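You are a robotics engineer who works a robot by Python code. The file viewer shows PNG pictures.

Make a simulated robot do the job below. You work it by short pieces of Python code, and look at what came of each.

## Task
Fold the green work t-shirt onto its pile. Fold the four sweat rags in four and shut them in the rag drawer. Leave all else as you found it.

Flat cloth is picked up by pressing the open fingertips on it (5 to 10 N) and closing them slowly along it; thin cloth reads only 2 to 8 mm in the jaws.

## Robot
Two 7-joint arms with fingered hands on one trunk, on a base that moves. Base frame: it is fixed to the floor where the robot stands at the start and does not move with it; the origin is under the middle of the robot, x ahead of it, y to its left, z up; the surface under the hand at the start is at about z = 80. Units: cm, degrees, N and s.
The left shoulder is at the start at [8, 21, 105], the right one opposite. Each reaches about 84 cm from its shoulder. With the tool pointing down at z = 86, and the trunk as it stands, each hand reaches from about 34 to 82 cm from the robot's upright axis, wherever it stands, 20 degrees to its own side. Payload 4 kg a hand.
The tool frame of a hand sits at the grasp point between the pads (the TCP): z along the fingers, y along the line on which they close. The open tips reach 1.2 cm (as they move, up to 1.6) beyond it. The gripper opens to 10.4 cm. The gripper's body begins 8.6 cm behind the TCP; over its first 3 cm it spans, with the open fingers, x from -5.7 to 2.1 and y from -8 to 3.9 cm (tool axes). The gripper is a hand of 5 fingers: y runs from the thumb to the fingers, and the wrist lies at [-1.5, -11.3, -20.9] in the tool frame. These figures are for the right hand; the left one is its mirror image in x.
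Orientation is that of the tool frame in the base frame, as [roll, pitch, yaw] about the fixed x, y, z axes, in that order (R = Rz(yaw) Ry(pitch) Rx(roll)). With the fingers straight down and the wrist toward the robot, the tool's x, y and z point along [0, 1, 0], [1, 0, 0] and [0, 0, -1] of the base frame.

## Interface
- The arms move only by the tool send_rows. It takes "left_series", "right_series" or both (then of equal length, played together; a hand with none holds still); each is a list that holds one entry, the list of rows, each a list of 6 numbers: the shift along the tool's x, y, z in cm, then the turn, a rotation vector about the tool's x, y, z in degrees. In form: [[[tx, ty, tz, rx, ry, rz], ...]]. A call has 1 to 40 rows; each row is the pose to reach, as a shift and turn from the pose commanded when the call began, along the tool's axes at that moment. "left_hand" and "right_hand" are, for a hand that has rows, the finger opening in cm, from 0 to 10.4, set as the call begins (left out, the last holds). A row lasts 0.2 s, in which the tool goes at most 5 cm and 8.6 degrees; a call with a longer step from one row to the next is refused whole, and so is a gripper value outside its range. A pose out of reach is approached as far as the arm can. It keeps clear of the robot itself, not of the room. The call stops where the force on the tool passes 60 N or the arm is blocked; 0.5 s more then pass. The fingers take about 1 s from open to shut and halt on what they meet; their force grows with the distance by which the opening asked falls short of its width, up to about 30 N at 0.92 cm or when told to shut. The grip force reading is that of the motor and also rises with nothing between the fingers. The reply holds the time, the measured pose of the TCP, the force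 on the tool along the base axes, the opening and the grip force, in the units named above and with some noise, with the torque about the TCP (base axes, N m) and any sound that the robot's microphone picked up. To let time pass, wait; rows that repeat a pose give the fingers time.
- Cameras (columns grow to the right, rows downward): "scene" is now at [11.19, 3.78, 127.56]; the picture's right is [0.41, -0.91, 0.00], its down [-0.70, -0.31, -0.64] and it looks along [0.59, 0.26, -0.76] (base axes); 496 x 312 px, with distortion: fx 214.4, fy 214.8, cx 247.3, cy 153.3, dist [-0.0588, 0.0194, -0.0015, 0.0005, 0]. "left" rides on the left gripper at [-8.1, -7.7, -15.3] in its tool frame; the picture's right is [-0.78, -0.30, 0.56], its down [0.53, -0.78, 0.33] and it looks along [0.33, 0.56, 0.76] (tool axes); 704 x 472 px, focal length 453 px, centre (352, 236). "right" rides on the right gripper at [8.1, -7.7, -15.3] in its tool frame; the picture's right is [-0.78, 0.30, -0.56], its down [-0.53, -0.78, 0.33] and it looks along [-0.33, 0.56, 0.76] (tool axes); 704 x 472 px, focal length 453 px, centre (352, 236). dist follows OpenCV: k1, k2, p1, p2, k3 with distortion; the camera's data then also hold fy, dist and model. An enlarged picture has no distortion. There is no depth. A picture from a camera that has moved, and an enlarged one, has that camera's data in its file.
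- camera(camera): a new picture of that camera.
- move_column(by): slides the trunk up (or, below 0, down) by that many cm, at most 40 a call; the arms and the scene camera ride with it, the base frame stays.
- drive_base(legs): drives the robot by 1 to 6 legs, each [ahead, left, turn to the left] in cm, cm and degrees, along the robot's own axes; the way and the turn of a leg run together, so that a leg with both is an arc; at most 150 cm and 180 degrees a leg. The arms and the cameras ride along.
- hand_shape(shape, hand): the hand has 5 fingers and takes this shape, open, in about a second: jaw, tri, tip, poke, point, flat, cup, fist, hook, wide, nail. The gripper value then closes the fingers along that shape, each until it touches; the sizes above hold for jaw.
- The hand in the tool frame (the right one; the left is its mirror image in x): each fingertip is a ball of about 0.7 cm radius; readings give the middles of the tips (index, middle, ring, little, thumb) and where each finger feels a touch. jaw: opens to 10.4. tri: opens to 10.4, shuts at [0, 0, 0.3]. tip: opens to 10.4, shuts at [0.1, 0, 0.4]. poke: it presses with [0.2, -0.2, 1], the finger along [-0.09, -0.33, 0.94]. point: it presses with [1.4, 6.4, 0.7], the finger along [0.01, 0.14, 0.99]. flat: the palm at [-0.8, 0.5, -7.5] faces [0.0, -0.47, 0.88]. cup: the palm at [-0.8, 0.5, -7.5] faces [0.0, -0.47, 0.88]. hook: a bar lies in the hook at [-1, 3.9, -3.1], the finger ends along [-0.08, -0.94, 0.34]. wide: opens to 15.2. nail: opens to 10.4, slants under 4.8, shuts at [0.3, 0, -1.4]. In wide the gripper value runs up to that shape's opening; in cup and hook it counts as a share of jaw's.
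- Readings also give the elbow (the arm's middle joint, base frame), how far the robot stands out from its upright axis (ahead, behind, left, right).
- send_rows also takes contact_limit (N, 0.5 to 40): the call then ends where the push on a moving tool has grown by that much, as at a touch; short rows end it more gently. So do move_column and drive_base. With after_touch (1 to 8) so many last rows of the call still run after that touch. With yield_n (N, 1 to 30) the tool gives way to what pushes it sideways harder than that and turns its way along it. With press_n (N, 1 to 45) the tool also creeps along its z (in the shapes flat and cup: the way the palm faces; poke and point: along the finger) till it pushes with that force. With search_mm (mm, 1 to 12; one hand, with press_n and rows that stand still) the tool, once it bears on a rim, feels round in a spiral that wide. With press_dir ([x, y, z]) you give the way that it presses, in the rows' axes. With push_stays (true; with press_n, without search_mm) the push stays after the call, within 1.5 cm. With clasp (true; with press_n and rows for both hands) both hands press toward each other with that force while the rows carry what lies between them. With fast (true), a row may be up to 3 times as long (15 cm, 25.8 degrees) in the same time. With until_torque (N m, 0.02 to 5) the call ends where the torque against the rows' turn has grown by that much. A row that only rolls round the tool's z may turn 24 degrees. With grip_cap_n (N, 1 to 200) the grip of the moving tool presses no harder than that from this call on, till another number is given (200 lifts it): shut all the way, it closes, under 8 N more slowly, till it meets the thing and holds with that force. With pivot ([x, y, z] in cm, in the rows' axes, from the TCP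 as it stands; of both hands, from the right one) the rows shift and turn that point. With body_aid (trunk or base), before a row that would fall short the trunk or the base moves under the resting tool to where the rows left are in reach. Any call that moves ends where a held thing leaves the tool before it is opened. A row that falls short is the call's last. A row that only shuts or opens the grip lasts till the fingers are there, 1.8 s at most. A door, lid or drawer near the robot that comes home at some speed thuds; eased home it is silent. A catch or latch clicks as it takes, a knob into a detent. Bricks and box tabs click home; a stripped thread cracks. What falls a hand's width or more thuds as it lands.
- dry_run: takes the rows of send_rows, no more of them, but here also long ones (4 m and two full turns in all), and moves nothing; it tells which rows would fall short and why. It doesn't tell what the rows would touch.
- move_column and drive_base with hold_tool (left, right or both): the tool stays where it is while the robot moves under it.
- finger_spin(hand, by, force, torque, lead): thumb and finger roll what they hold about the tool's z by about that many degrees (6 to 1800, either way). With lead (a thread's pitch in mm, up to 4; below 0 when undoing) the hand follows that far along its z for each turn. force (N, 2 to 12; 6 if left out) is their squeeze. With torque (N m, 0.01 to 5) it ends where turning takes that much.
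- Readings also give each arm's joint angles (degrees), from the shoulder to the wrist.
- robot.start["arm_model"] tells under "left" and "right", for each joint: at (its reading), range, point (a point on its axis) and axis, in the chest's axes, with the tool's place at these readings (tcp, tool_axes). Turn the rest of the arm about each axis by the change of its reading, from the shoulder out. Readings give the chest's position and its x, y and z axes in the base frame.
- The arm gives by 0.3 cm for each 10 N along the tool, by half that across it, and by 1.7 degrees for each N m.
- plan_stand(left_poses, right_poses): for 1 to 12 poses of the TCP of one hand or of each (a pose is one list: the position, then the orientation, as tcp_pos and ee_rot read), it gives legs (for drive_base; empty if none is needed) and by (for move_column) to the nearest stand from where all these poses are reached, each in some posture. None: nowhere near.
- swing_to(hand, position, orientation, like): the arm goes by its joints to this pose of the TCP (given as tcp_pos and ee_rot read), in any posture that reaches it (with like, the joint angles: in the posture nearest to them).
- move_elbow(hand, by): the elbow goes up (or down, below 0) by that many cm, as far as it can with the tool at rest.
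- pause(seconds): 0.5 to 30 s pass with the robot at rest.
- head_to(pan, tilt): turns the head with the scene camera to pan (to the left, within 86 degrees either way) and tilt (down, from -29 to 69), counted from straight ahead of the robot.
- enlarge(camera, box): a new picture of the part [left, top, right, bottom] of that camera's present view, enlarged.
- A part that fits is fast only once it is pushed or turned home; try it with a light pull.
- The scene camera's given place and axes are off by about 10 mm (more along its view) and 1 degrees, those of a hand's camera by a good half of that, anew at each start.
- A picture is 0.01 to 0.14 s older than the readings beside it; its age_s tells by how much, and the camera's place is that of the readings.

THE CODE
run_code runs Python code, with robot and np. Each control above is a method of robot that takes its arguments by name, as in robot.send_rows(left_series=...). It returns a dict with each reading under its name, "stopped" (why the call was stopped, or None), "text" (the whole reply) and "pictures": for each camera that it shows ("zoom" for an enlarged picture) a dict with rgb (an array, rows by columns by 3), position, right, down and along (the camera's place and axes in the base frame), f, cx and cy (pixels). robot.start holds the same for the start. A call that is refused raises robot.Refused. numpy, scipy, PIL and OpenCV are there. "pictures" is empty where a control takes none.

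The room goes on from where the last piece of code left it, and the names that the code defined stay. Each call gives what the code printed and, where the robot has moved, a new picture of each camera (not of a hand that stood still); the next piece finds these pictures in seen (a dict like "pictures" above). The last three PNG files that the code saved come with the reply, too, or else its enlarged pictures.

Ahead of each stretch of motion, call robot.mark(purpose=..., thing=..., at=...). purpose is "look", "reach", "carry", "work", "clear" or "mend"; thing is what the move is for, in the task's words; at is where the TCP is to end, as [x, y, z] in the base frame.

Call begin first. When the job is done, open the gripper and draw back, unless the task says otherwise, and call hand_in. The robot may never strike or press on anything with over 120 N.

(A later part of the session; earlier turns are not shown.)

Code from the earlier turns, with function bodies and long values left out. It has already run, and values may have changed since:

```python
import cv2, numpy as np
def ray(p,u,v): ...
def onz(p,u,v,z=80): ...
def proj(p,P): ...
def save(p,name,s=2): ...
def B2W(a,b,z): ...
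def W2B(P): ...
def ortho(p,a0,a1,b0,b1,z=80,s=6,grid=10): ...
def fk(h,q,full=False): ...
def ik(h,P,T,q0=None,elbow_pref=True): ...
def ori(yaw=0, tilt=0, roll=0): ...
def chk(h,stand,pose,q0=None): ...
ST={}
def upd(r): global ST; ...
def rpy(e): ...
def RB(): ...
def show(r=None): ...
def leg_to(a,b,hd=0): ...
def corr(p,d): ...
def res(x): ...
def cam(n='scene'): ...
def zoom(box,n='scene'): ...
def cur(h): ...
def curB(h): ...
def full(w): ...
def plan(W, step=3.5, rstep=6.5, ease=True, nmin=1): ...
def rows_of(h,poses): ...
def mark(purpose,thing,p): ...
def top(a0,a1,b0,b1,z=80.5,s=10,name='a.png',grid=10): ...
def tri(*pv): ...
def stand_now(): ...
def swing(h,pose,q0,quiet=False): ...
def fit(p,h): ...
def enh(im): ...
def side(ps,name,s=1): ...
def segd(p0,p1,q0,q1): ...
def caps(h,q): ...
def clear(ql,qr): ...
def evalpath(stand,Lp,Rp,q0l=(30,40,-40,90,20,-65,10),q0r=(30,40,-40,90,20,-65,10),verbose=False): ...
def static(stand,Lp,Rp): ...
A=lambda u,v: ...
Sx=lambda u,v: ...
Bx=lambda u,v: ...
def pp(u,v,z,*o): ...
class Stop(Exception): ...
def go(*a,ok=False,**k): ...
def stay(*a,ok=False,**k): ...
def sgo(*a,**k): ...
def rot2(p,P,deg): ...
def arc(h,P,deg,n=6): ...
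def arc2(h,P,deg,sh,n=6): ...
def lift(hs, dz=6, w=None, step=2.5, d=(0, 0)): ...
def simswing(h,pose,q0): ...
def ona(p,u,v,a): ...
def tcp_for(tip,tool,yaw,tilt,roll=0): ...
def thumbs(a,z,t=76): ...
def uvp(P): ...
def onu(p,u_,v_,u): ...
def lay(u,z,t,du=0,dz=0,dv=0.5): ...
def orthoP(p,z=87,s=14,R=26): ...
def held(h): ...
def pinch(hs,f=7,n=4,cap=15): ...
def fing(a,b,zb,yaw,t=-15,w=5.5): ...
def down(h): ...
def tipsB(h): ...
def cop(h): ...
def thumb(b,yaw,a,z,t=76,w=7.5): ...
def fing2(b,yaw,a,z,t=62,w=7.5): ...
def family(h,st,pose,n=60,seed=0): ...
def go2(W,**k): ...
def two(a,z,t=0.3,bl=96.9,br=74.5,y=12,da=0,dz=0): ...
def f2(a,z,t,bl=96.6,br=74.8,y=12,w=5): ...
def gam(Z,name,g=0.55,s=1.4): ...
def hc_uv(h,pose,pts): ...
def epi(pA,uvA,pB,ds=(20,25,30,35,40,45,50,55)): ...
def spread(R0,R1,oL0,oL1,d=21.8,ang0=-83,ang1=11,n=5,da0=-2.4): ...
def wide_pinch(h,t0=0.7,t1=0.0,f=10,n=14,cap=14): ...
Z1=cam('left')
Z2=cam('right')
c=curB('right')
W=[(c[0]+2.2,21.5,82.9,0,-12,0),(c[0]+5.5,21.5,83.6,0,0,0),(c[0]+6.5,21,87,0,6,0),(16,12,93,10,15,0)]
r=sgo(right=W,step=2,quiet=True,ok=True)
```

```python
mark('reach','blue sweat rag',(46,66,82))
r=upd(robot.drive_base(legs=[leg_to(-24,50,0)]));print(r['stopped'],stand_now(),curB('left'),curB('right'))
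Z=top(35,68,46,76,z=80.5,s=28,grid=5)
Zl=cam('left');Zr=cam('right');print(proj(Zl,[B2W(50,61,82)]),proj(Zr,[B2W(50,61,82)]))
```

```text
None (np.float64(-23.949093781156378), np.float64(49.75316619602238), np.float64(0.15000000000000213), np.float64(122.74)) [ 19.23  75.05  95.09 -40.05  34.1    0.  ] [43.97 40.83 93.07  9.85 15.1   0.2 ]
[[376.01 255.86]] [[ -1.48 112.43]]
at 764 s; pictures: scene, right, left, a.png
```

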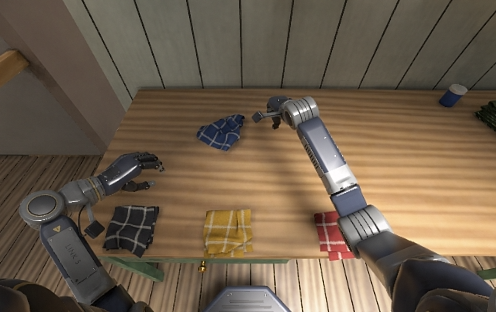

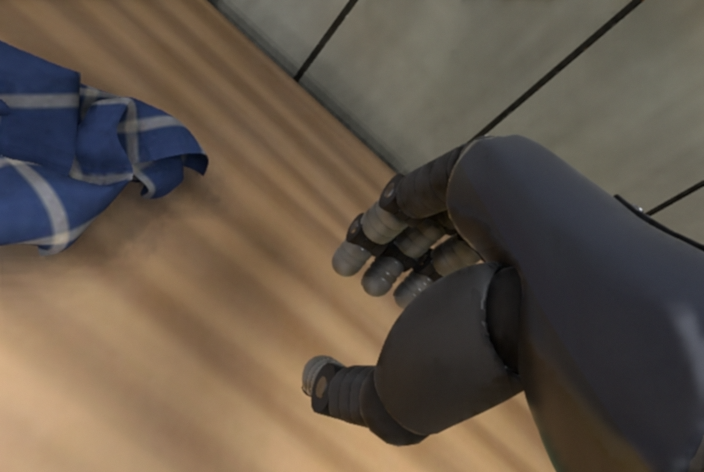

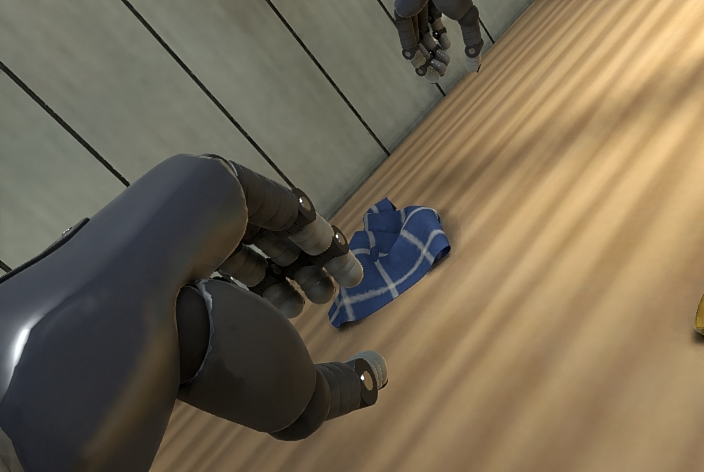

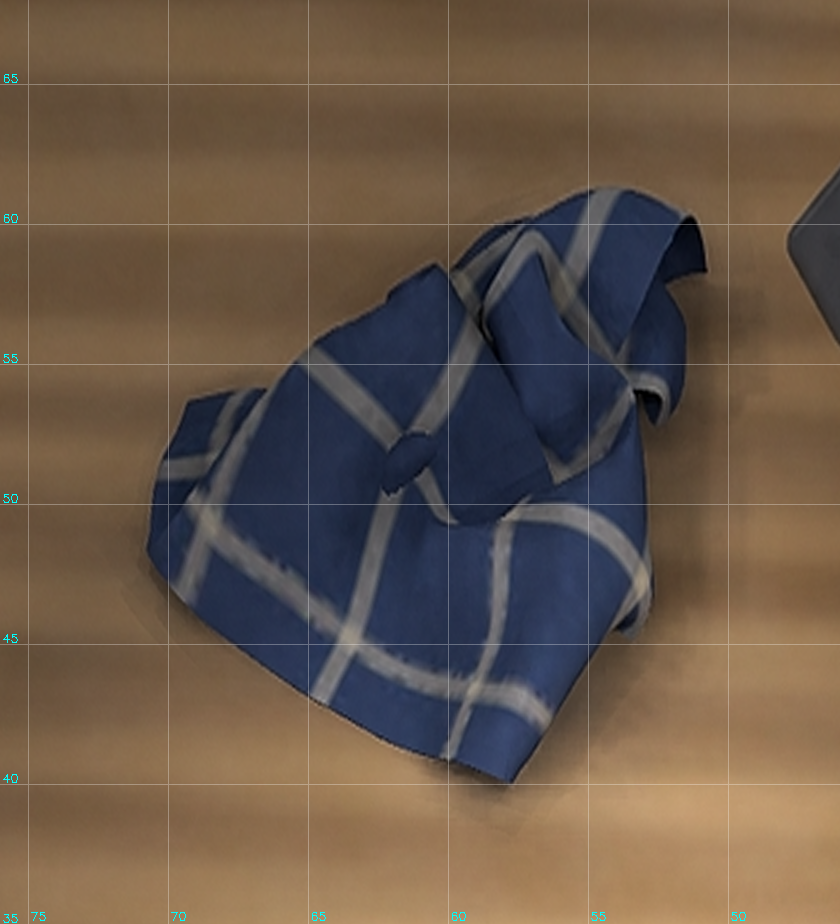

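```python
Z1=zoom([70,70,230,215],'right');gam(Z1,'a.png',0.55,1.5)
Z2=zoom([222,106,254,134]);gam(Z2,'b.png',0.55,2.1)
Z3=zoom([350,180,460,275],'left');gam(Z3,'c.png',0.55,1.5)
```

```text
at 764 s; pictures: a.png, b.png, c.png
```

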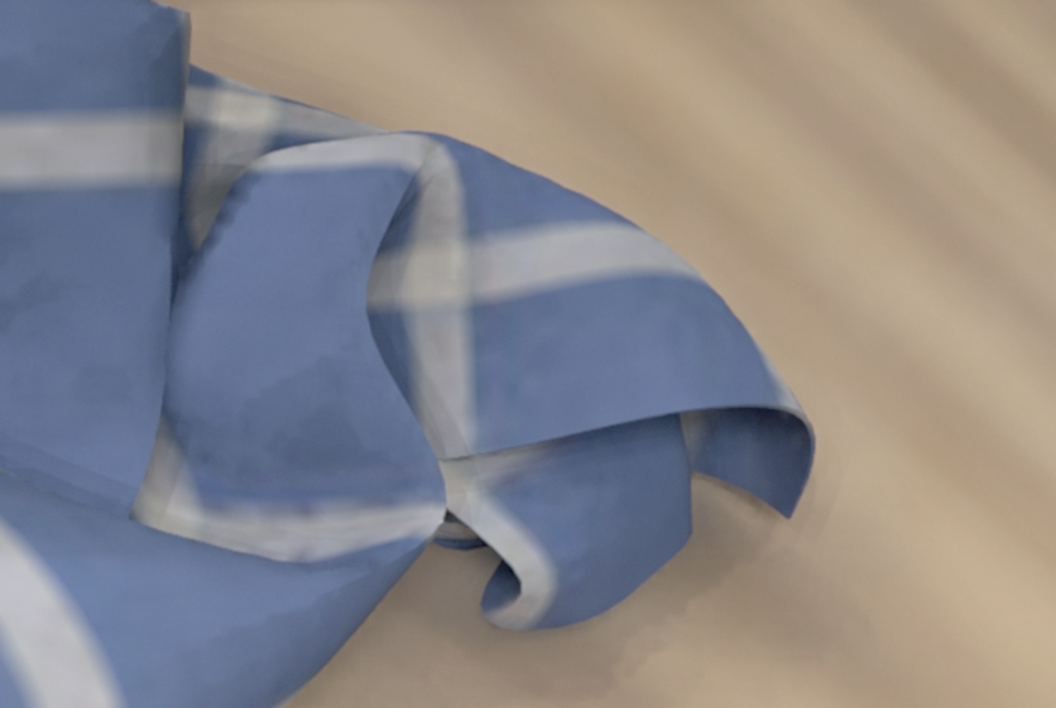

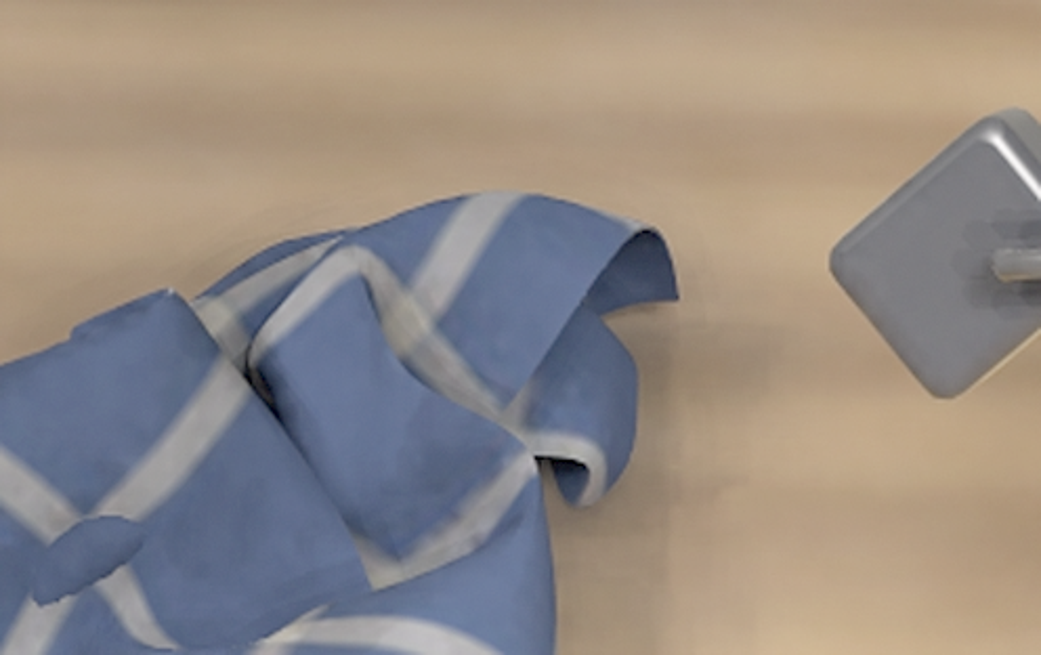

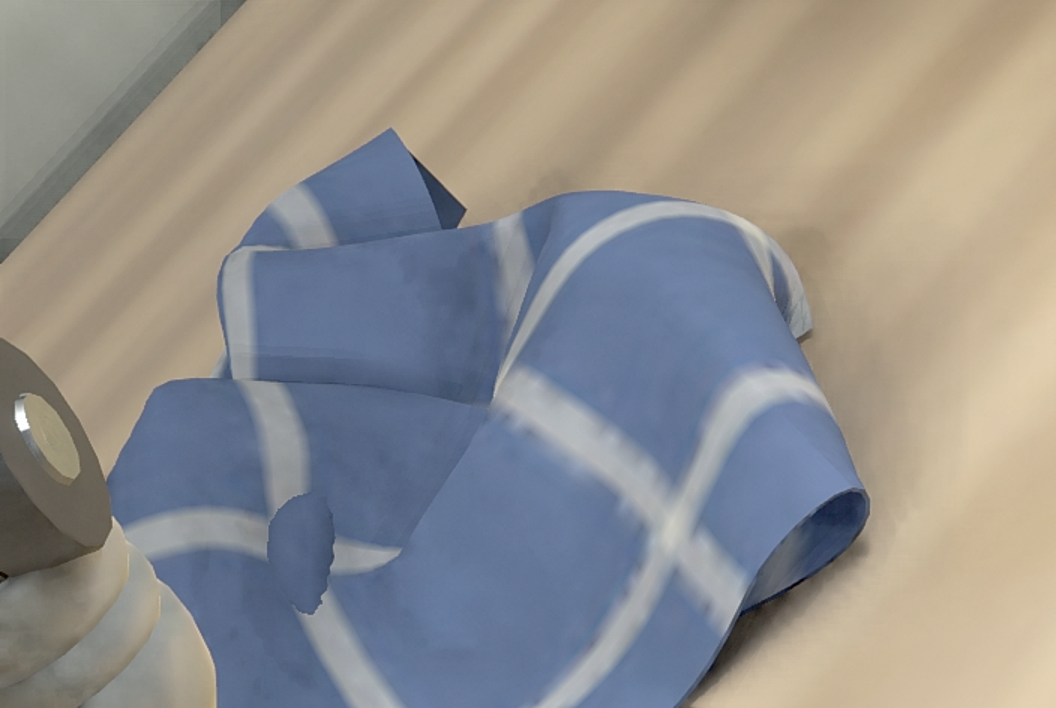

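```python
A=lambda u,v:(u/1.5,v/1.5);Bq=lambda u,v:(u/2.1,v/2.1)
print('tip',tri((Z1,A(790,517)),(Z2,Bq(678,299))),tri((Z1,A(790,517)),(Z3,A(466,210))))
print('arch line at edge',tri((Z1,A(795,412)),(Z2,Bq(645,230))),tri((Z1,A(795,412)),(Z3,A(392,128))))
print('edge at line2',tri((Z1,A(455,457)),(Z2,Bq(512,412))))
print('lobe near',tri((Z1,A(510,625)),(Z2,Bq(590,503))))
print('bottom edge',W2B(onz(Z1,*A(695,472),80.1)),W2B(onz(Z2,*Bq(603,315),80.1)))
for z in(80.5,81.5,82.5):print('lobe far',z,W2B(onz(Z1,*A(692,535),z)),W2B(onz(Z2,*Bq(636,375),z)))
print('ridge',tri((Z1,A(680,255)),(Z2,Bq(500,192))))
```

```text
tip [55.81 50.69 82.77  0.04] [57.7  51.   81.01  0.04]
arch line at edge [54.88 51.24 85.24  0.01] [56.71 51.59 83.63  0.03]
edge at line2 [51.22 53.54 84.35  0.02]
lobe near [52.5  52.34 80.94  0.11]
bottom edge [58.15 52.68 80.1 ] [58.21 52.16 80.1 ]
lobe far 80.5 [56.61 51.87 80.5 ] [56.15 51.5  80.5 ]
lobe far 81.5 [55.61 51.66 81.5 ] [55.1  51.47 81.5 ]
lobe far 82.5 [54.61 51.45 82.5 ] [54.05 51.44 82.5 ]
ridge [56.03 53.85 85.12  0.01]
at 764 s; pictures: none, as the robot has not moved
```

```python
mark('reach','blue sweat rag',(47.6,65,81.2))
st=stand_now()
r=sgo(left=[(36,70,91,-38,14,0),(46.5,65.6,86.5,-36,2,0),(47.6,65,82.2,-36,0.1,0)],right=[(34,34,95,25,26,0),(24,30,95,40,34,0),(21,28,95,45,36,0)],lh=3.8,rh=4,step=3.5,quiet=True)
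r=stay(['left'],5,press_n=8,quiet=True);print(curB('left'),cop('left'))
r=stay(['left'],8,w=0,press_n=9,grip_cap_n=7.5,quiet=True);print(held('left'),ST['left_grasp_force'])
r=stay(['left'],2,w=0,grip_cap_n=11,quiet=True);print(held('left'),ST['left_grasp_force'])
mark('carry','blue sweat rag',(-7,-2,120))
r=sgo(left=[(47.6,64.9,84.5,-36,2,0),(47.8,64,91,-35,6,0)],step=2,quiet=True,ok=True);print(r['stopped'],held('left'))
gam(cam('right'),'a.png',0.6)
```

```text
[ 47.84  65.06  81.09 -35.95   0.5   -0.1 ] (array([0.4, 2.3]), np.float64(6.8))
1.23 7.9
1.15 11.1
None 1.12
at 774 s; pictures: scene, right, left, a.png
```

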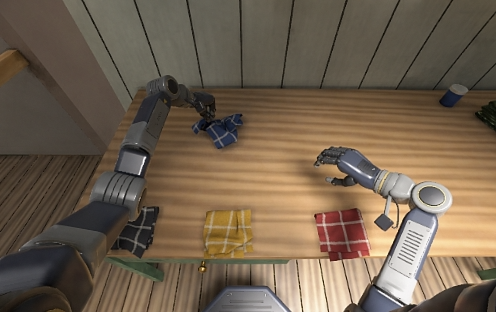

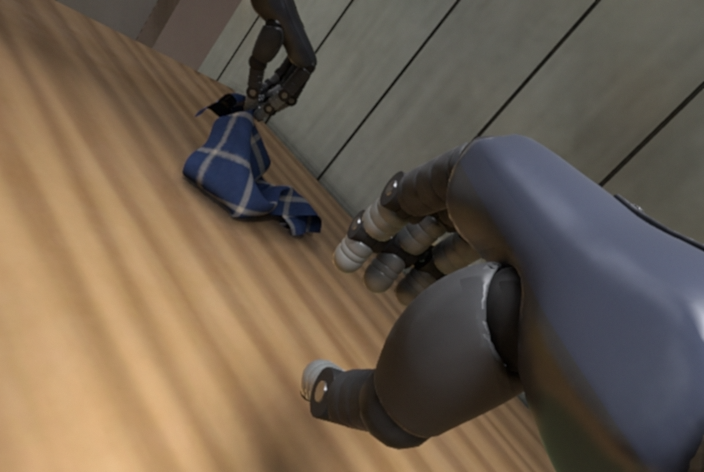

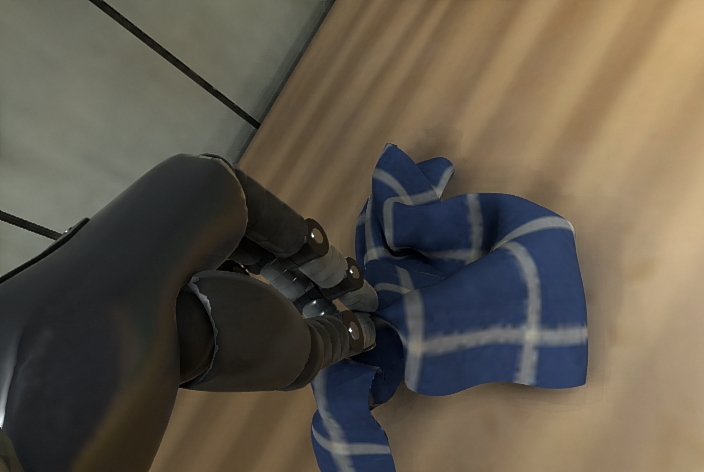

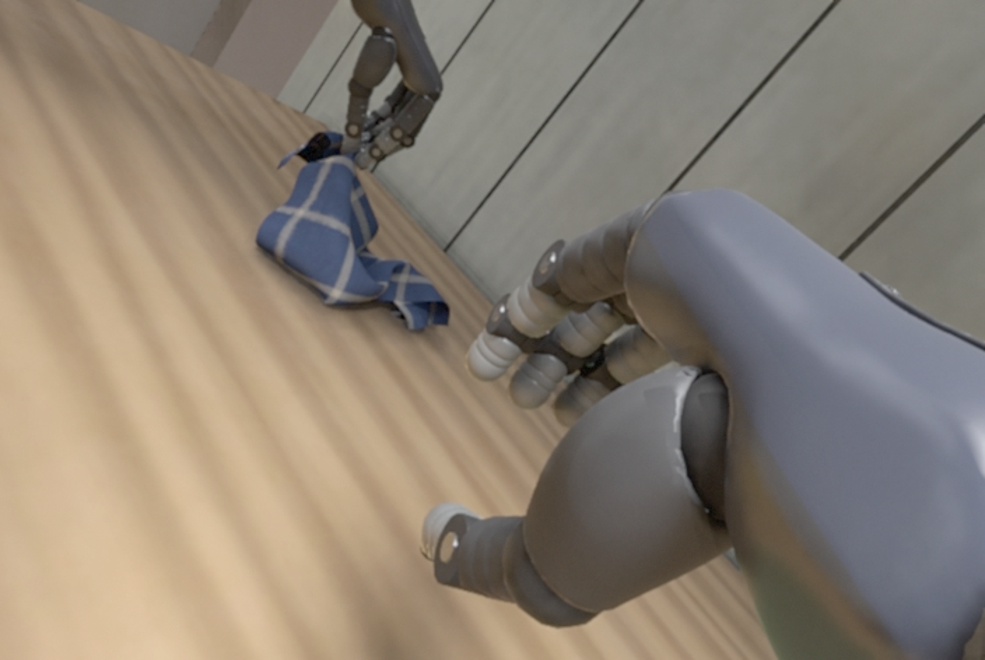

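```python
r=sgo(left=[(48,62,99,-32,14,0),(45,61,107,-28,24,0)],step=3,quiet=True)
r=upd(robot.move_column(by=12));print(r['stopped'],held('left'))
st=stand_now()
r=sgo(left=[(34,59,120,-26,30,0),(st[0]+45,st[1]+8,120,-25,35,0)],right=[(19,28,106,48,43,0),(st[0]+39,st[1]-22,105,50,50,0)],step=3,quiet=True)
r=upd(robot.drive_base(legs=[leg_to(-52,-9,0)]));print(r['stopped'],stand_now(),curB('left'),curB('right'),held('left'))
Zr=cam('right');gam(Zr,'a.png',0.6,1.6)
Zs=zoom([160,120,290,240]);gam(Zs,'b.png',0.6,2)
```

```text
None 1.12
None (np.float64(-52.86699219199239), np.float64(-9.191459101799047), np.float64(-0.34999999999999787), np.float64(134.57)) [ -7.53  -1.45 120.11 -25.05  34.8    0.2 ] [-13.85 -31.23 105.06  50.05  49.9    0.1 ] 1.12
at 788 s; pictures: scene, right, left, a.png, b.png
```

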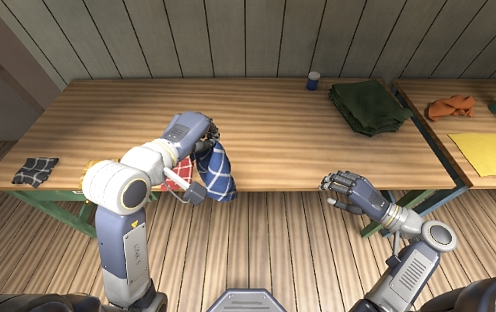

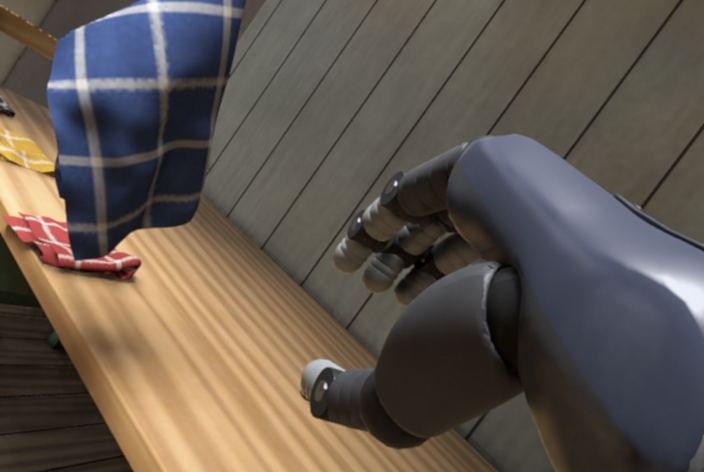

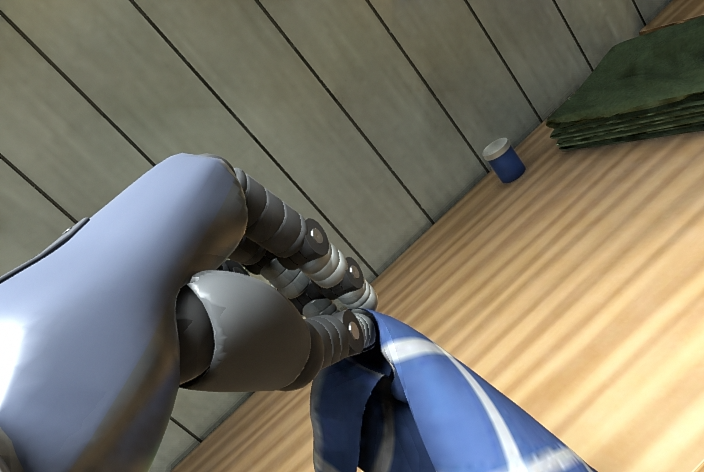

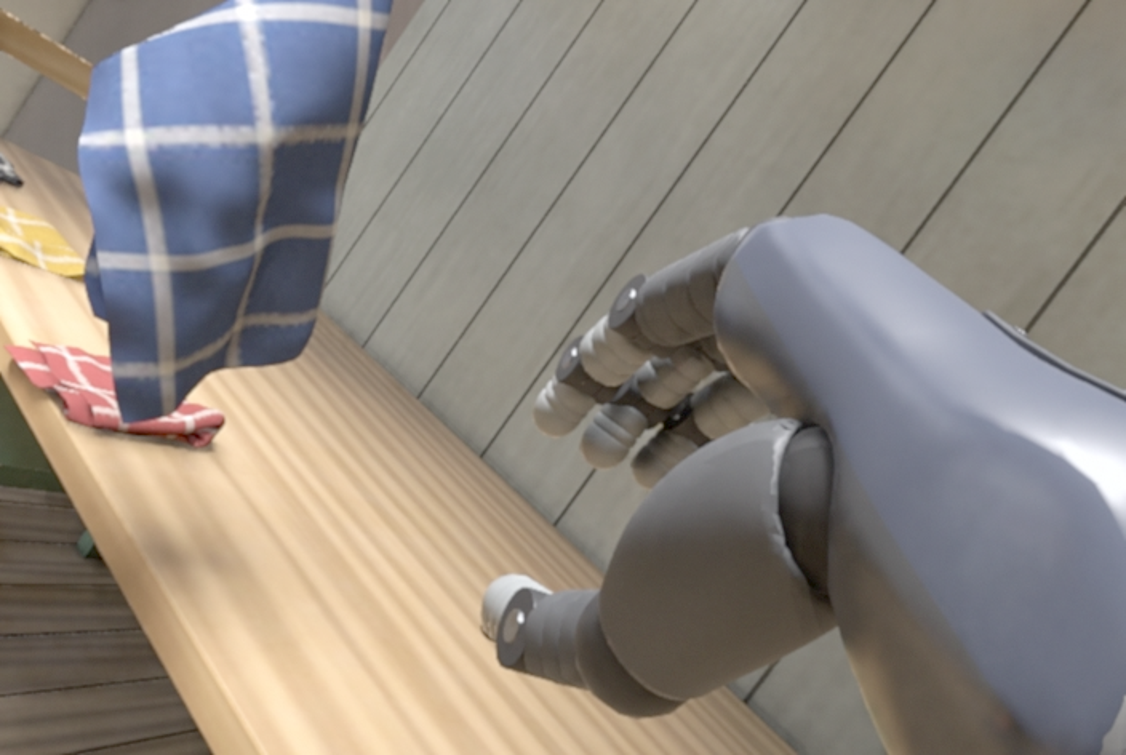

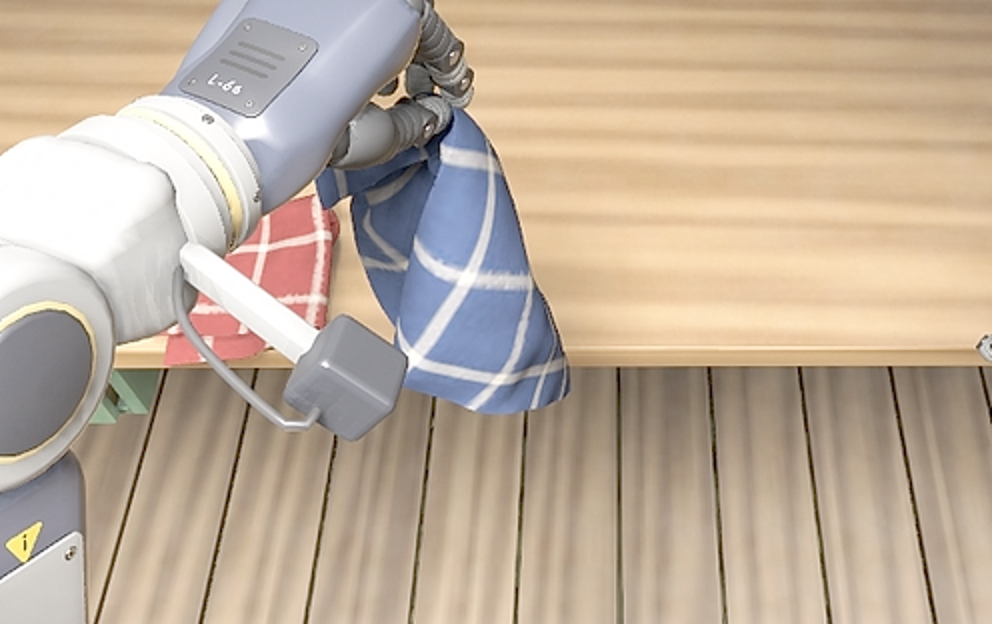

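```python
Z1=zoom([20,0,270,300],'right');gam(Z1,'a.png',0.55,1.8)
Z2=zoom([190,150,250,210]);gam(Z2,'b.png',0.55,2.4)
def epi2(pA,uvA,pB,s,ds):
    o=np.array(pA['position']);d=ray(pA,*uvA);d=d/np.linalg.norm(d)
    for t in ds: print('  ',t,np.round(W2B(o+d*t),1),np.round(proj(pB,[o+d*t])[0]*s))
print(W2B(Zr['position']))
for n,uv in[('C',(124,421)),('x1',(165,370)),('x2',(160,265)),('x3',(135,138)),('lobe',(300,355))]:
    print(n);epi2(Zr,np.array(uv)/1.6,Z2,2.4,(32,35,38,41,44))
```

```text
[-30.42 -39.04 109.11]
C
   32 [-13.9 -14.7  96.5] [1159.  714.]
   35 [-12.3 -12.5  95.3] [1062.  675.]
   38 [-10.7 -10.2  94.1] [970. 639.]
   41 [-9.2 -7.9 92.9] [883. 605.]
   44 [-7.6 -5.6 91.7] [800. 573.]
x1
   32 [-13.2 -14.2  98.7] [1139.  650.]
   35 [-11.6 -11.8  97.7] [1039.  607.]
   38 [-10.   -9.5  96.7] [943. 566.]
   41 [-8.4 -7.2 95.7] [853. 527.]
   44 [-6.7 -4.8 94.8] [767. 490.]
x2
   32 [-14.5 -12.2 102. ] [1065.  640.]
   35 [-13.   -9.7 101.3] [953. 593.]
   38 [-11.5  -7.2 100.6] [847. 549.]
   41 [-10.   -4.7 100. ] [745. 507.]
   44 [-8.5 -2.2 99.3] [647. 466.]
x3
   32 [-16.7 -10.3 105.5] [986. 664.]
   35 [-15.4  -7.6 105.2] [859. 616.]
   38 [-14.2  -5.  104.9] [737. 570.]
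   41 [-12.9  -2.3 104.5] [619. 525.]
   44 [-11.6   0.4 104.2] [505. 481.]
lobe
   32 [ -9.6 -15.9 101.7] [1211.  456.]
   35 [ -7.7 -13.7 101. ] [1115.  400.]
   38 [ -5.7 -11.5 100.3] [1023.  347.]
   41 [-3.8 -9.4 99.6] [937. 297.]
   44 [-1.8 -7.2 98.9] [854. 249.]
at 790 s; pictures: a.png, b.png
```

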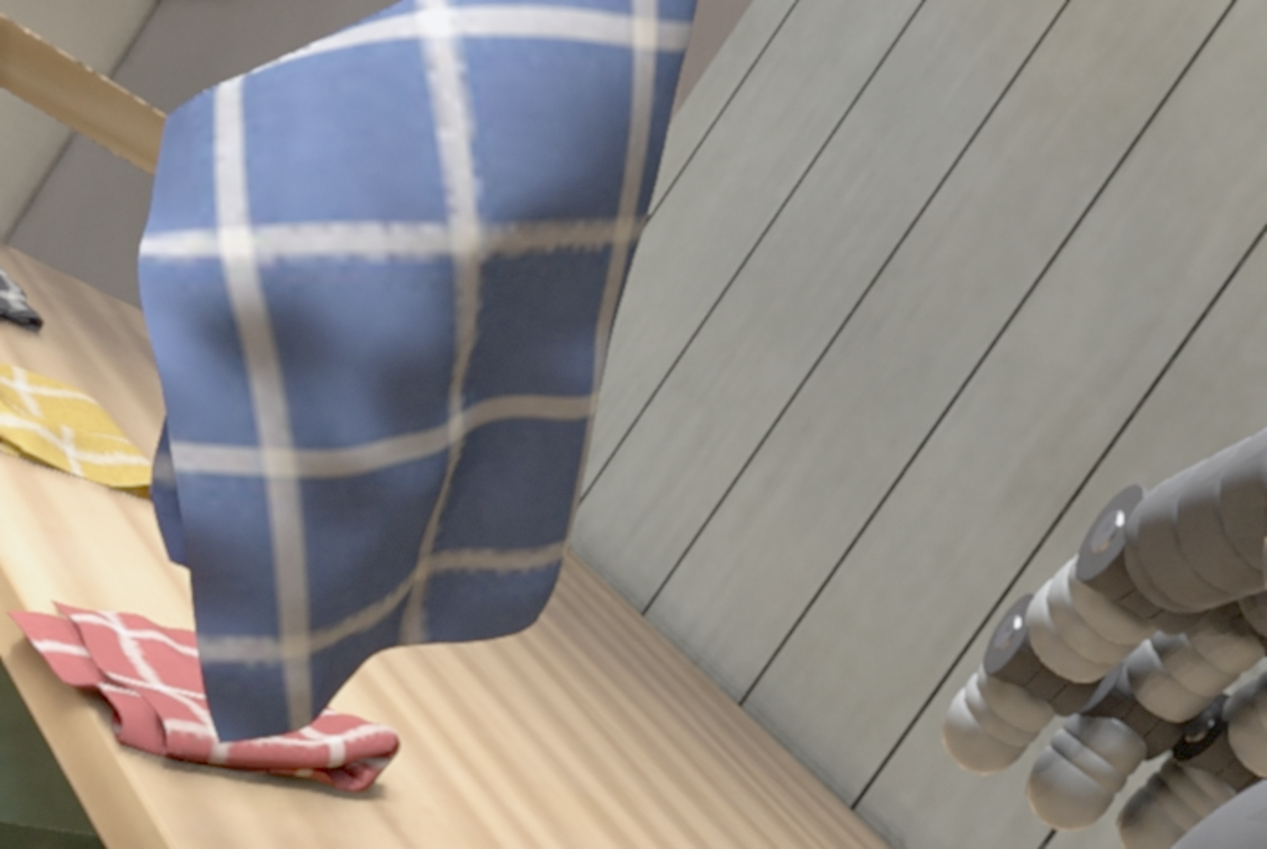

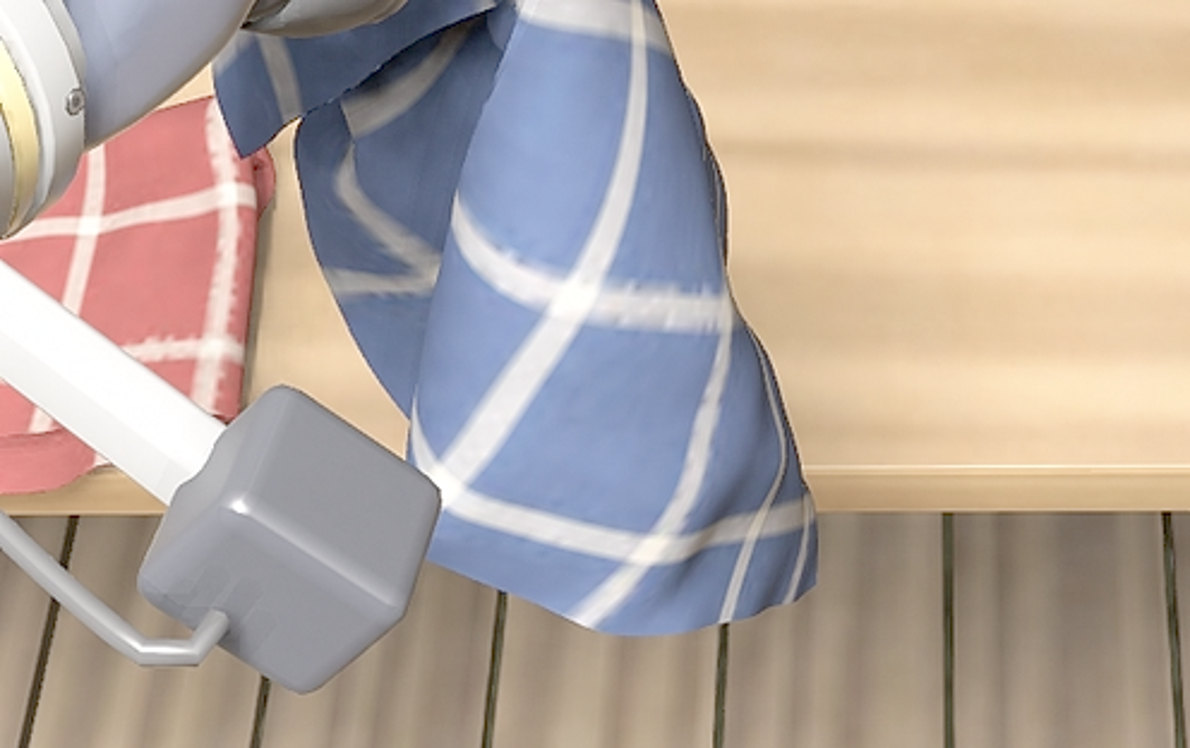

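```python
L=[(-7,-2,121,-62,32,10),(-7,-3,122,-100,28,20)]
r=sgo(left=L,step=2.5,rstep=6,quiet=True)
Zr=cam('right');Z1=zoom([0,0,300,300],'right');gam(Z1,'a.png',0.55,1.8)
Z2=zoom([170,150,270,250]);gam(Z2,'b.png',0.55,2.4);print(held('left'))
```

```text
1.08
at 794 s; pictures: scene, left, a.png, b.png
```

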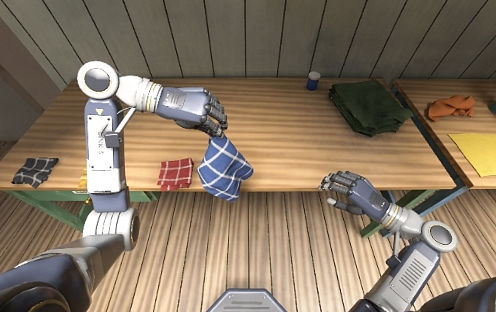

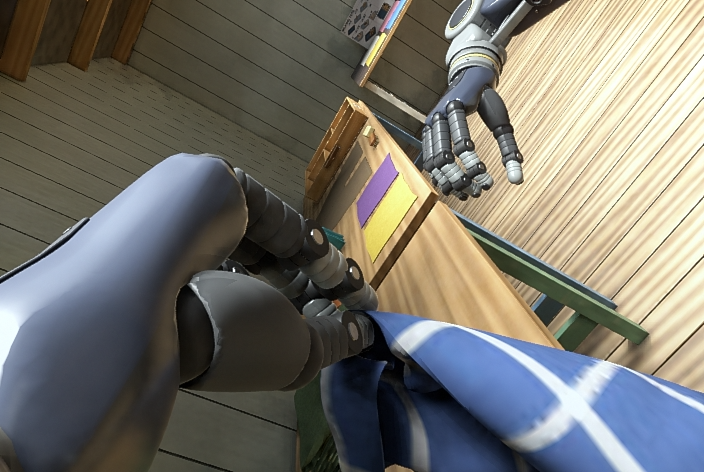

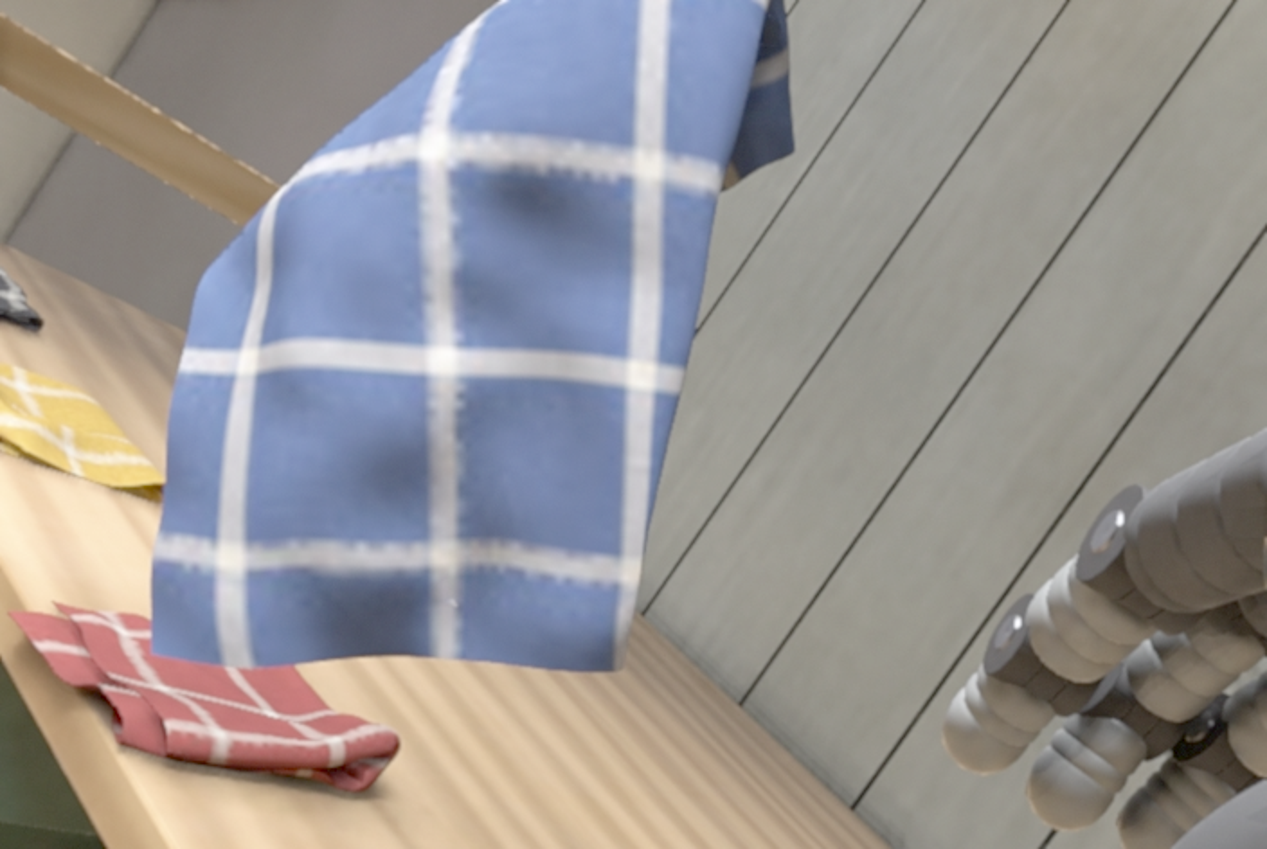

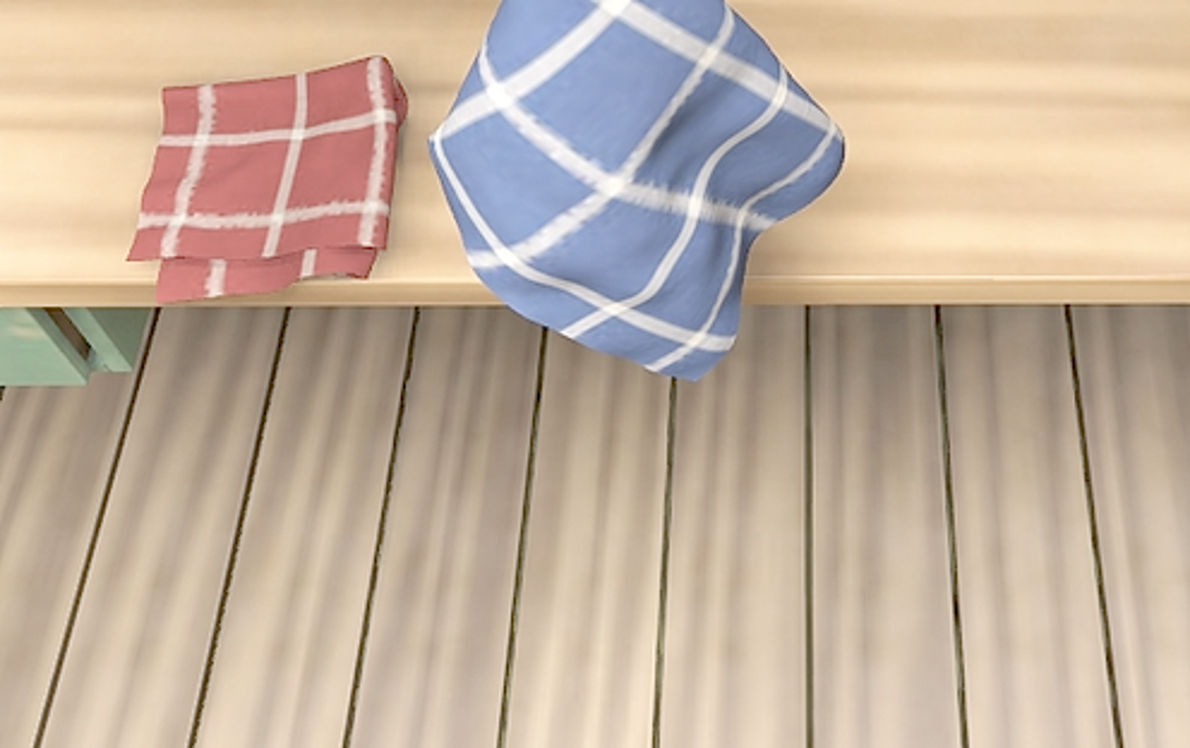

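```python
A=lambda u,v:(u/1.8,v/1.8);Bq=lambda u,v:(u/2.4,v/2.4)
for n,u1,u2 in[('C',(155,655),(695,380)),('cross',(230,552),(697,342)),('edge BC l1',(157,545),(650,367)),('edge CD l1',(238,666),(735,342)),('edge CD l2',(447,657),(772,224)),('cross2',(243,357),(615,310)),('cross CD2',(445,555),(742,215))]:
    print(n,tri((Z1,A(*u1)),(Z2,Bq(*u2))))
```

```text
C [-10.33  -4.73  93.64   0.12]
cross [-10.32  -5.02  97.28   0.12]
edge BC l1 [-10.91  -2.97  96.09   0.09]
edge CD l1 [-9.15 -6.48 94.74  0.04]
edge CD l2 [-4.82 -8.12 97.45  0.04]
cross2 [-11.22  -2.04 101.77   0.07]
cross CD2 [ -5.9   -6.89 100.01   0.03]
at 794 s; pictures: none, as the robot has not moved
```

```python
def back(p,d): return (*(np.array(p[:3],float)-ori(*p[3:])[:,2]*d),*p[3:])
G=(-10.2,-5.3,96.6,20,0,106)
R=[(-12,-23,100,38,30,35),(-9,-16,94.5,24,6,88),back(G,5)]
print(evalpath(stand_now(),[curB('left')]*4,R+[G],q0l=ST['left_joint angles'],q0r=ST['right_joint angles'],verbose=False))
mark('reach','blue sweat rag (its lowest corner)',G)
r=sgo(right=R,step=3,rstep=7,quiet=True)
Z1=zoom([90,180,410,430],'right')
r=sgo(right=[G],step=1.5,quiet=True)
Z2=zoom([90,180,410,430],'right');side([Z1,Z2],'a.png');print(curB('right'),ST['right_joint angles'])
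Zs=zoom([190,150,290,230]);gam(Zs,'b.png',0.6,2)
```

```text
[ 0.  10.5 19.8  2.1]
Traceback (most recent call last):
  File "code209", line 8, in <module>
    r=sgo(right=[G],step=1.5,quiet=True)
  File "code47", line 17, in sgo
    if 'every row' not in d['text']: raise Stop(d['text'].split('\n')[0]+' / '+d['text'].split('\n')[1][:300])
                                     ^^^^^^^^^^^^^^^^^^^^^^^^^^^^^^^^^^^^^^^^^^^^^^^^^^^^^^^^^^^^^^^^^^^^^^^^^
Stop: right hand would fall short: row 3, 4, 5, 6, 7, 8, 9, 10, 11, 12, 13, 14, 15, 16, 17, 18, 19, 20, 21, 22, 23, 24, 25, 26 (row 3: joint 4 at its end (1 is at the shoulder); short by 0.2 cm and 3.0 degrees; another posture of the arm reaches the last pose; with body_aid the robot looks for a place from which the rows are in reach) / right fingertips at the last pose, as now bent (base frame): [[29.5, 5.9, 97.4], [29.2, 6.2, 95.8], [29.2, 6.3, 94.1], [29.9, 5.9, 92.3], [25.2, 2.4, 96.8]]
at 799 s; pictures: scene, right, 1182_zoom.png
```

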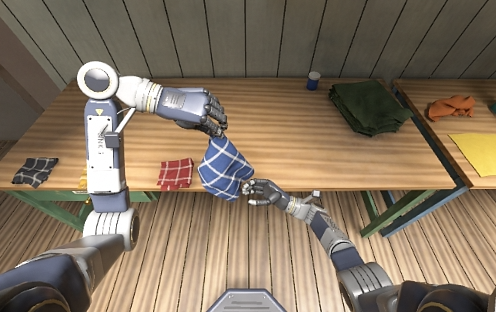

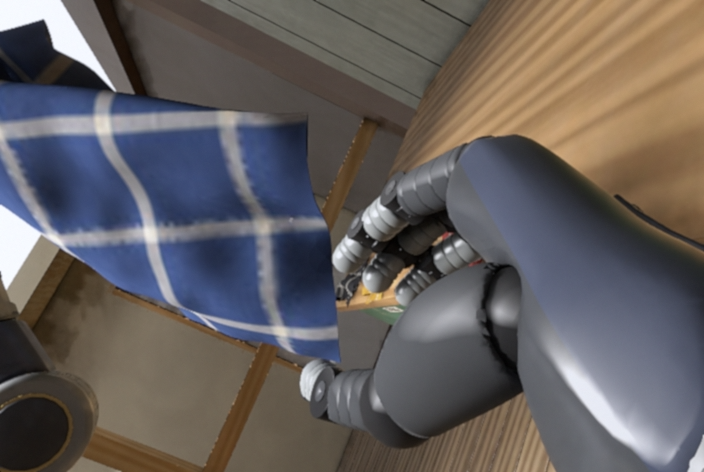

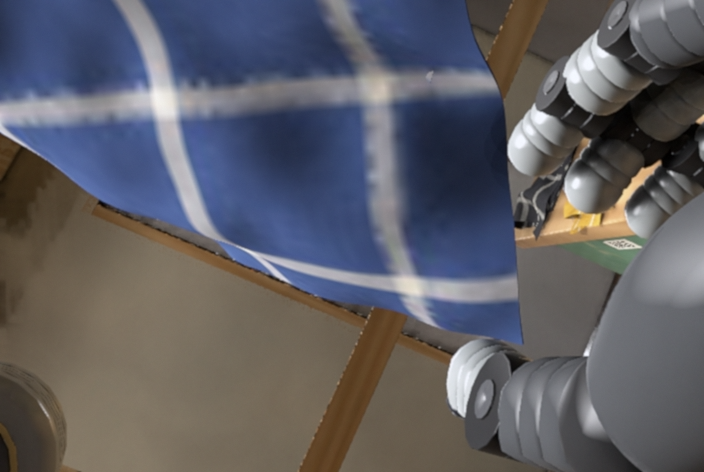

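```python
_curB0=curB
def curB(h):
    c=_curB0(h)
    if abs(c[4])>100:
        c[3]=(c[3]+360)%360-180;c[4]=(c[4]+360)%360-180;c[5]=np.sign(c[5])*180-c[5]
    return c
print(_curB0('right'),curB('right'),back(G,5))
P,T=cur('right');print(np.abs(RB()@ori(*curB('right')[3:])-T).max())
```

```text
[  -8.62   -9.73   95.2  -160.15  179.9    74.  ] [ -8.62  -9.73  95.2   19.85  -0.1  106.  ] (np.float64(-8.556145684908504), np.float64(-9.816452611586929), np.float64(95.221813220915), 20, 0, 106)
9.992007221626409e-16
at 799 s; pictures: none, as the robot has not moved
```

```python
print(curB('left'),curB('right'),G)
```

```text
[ -6.72  -2.61 122.06 -99.85  28.4   19.8 ] [ -8.62  -9.73  95.2   19.85  -0.1  106.  ] (-10.2, -5.3, 96.6, 20, 0, 106)
at 799 s; pictures: none, as the robot has not moved
```

```python
pr=cam('right');ps=cam('scene');pl=cam('left')
side([pr,pl],'a.png',1);save(ps,'b.png',2)
print(hc_uv('right',curB('right'),[G[:3],(-10.3,-4.7,93.6)]))
```

```text
x offsets [   0  704 1408]
(array([[297., 335.,  22.],
       [349., 360.,  23.]]), array([-10., -28.,  99.]))
at 799 s; pictures: a.png, b.png
```

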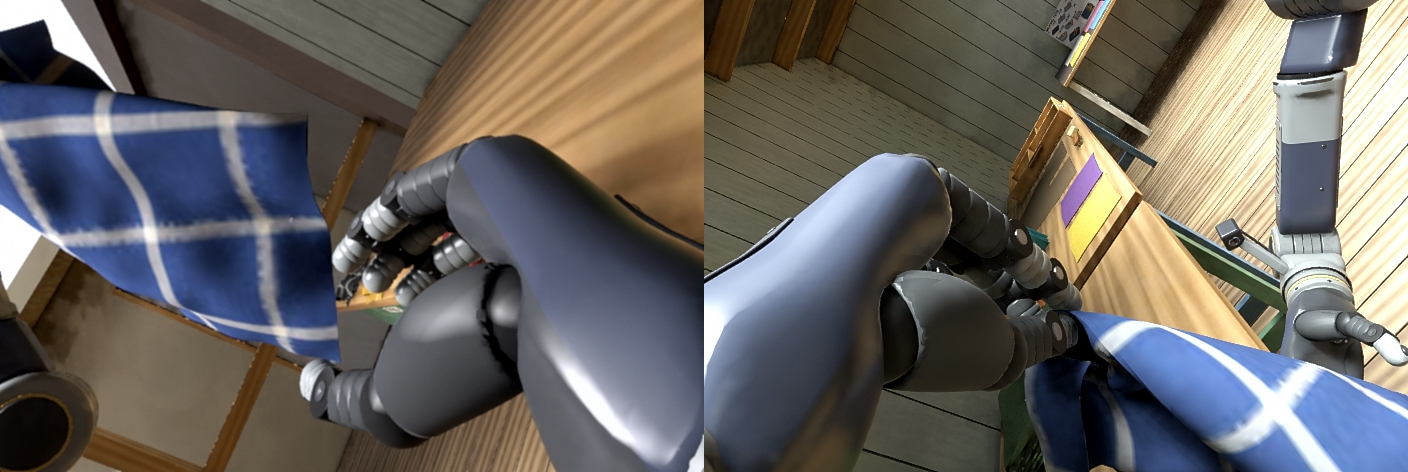

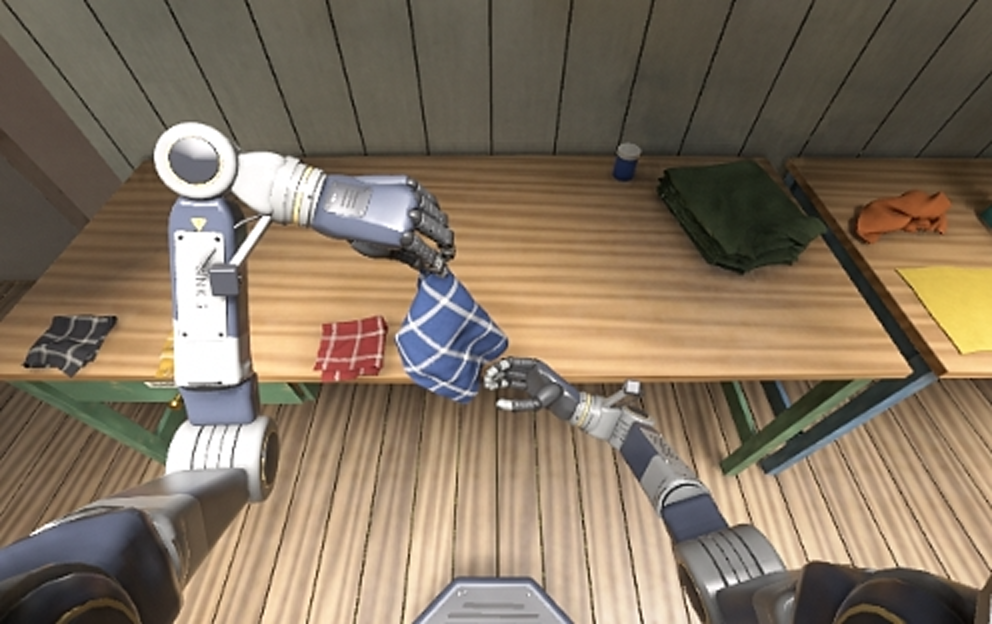

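```python
mark('reach','blue sweat rag',G)
sgo(right=[G],step=1.5,quiet=True)
pr=cam('right');ps=cam('scene')
uv=proj(ps,[B2W(*G[:3])])[0]
Z=zoom([uv[0]-45,uv[1]-45,uv[0]+45,uv[1]+25])
side([pr,Z],'a.png',1)
print(curB('right'),tipsB('right'))
```

```text
x offsets [   0  704 1200]
[-10.08  -5.38  96.91  19.85  -0.1  105.9 ] [[ -7.6  -4.2  97.6]
 [ -7.6  -3.8  95.9]
 [ -7.8  -3.8  94.3]
 [ -7.3  -4.3  92.5]
 [-12.8  -6.1  97. ]]
at 801 s; pictures: scene, right, a.png
```

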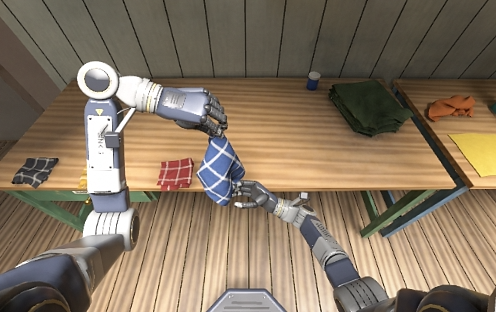

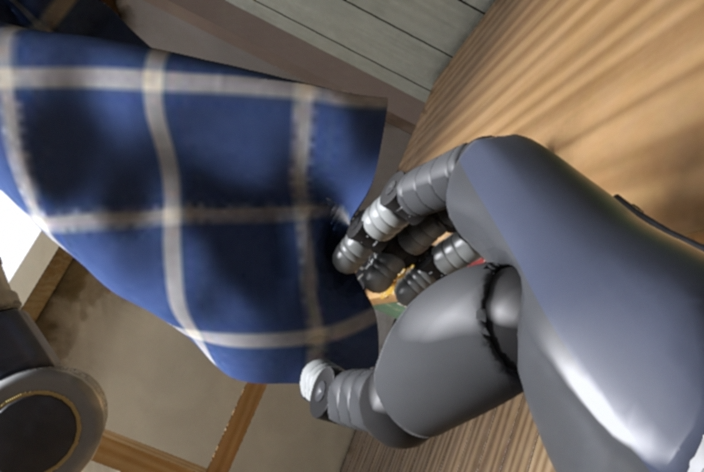

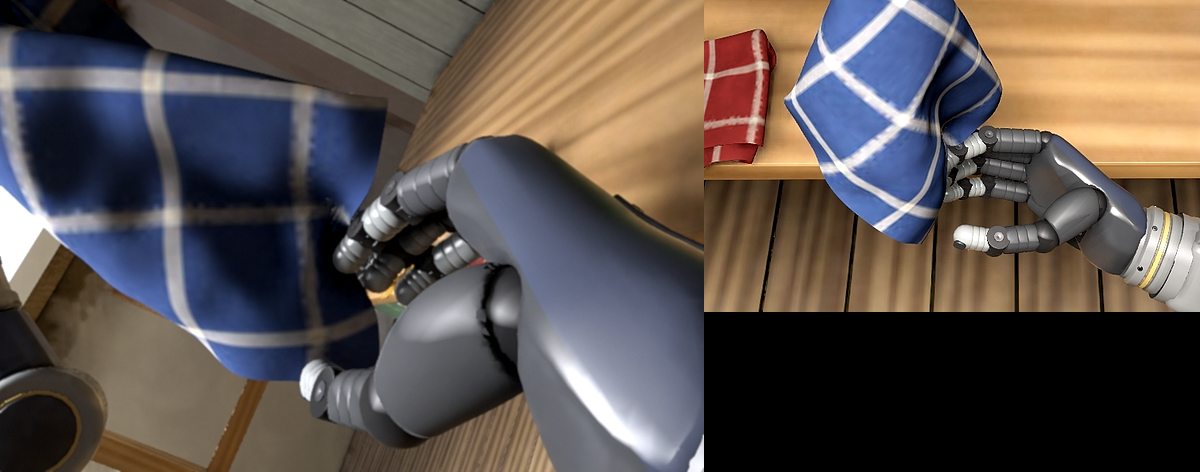

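```python
Z=zoom([uv[0]-40,uv[1]-32,uv[0]+24,uv[1]+10]);pr=cam('right')
save(Z,'a.png',2);gam(pr,'b.png',0.7,1.5)
```

```text
at 801 s; pictures: a.png, b.png
```

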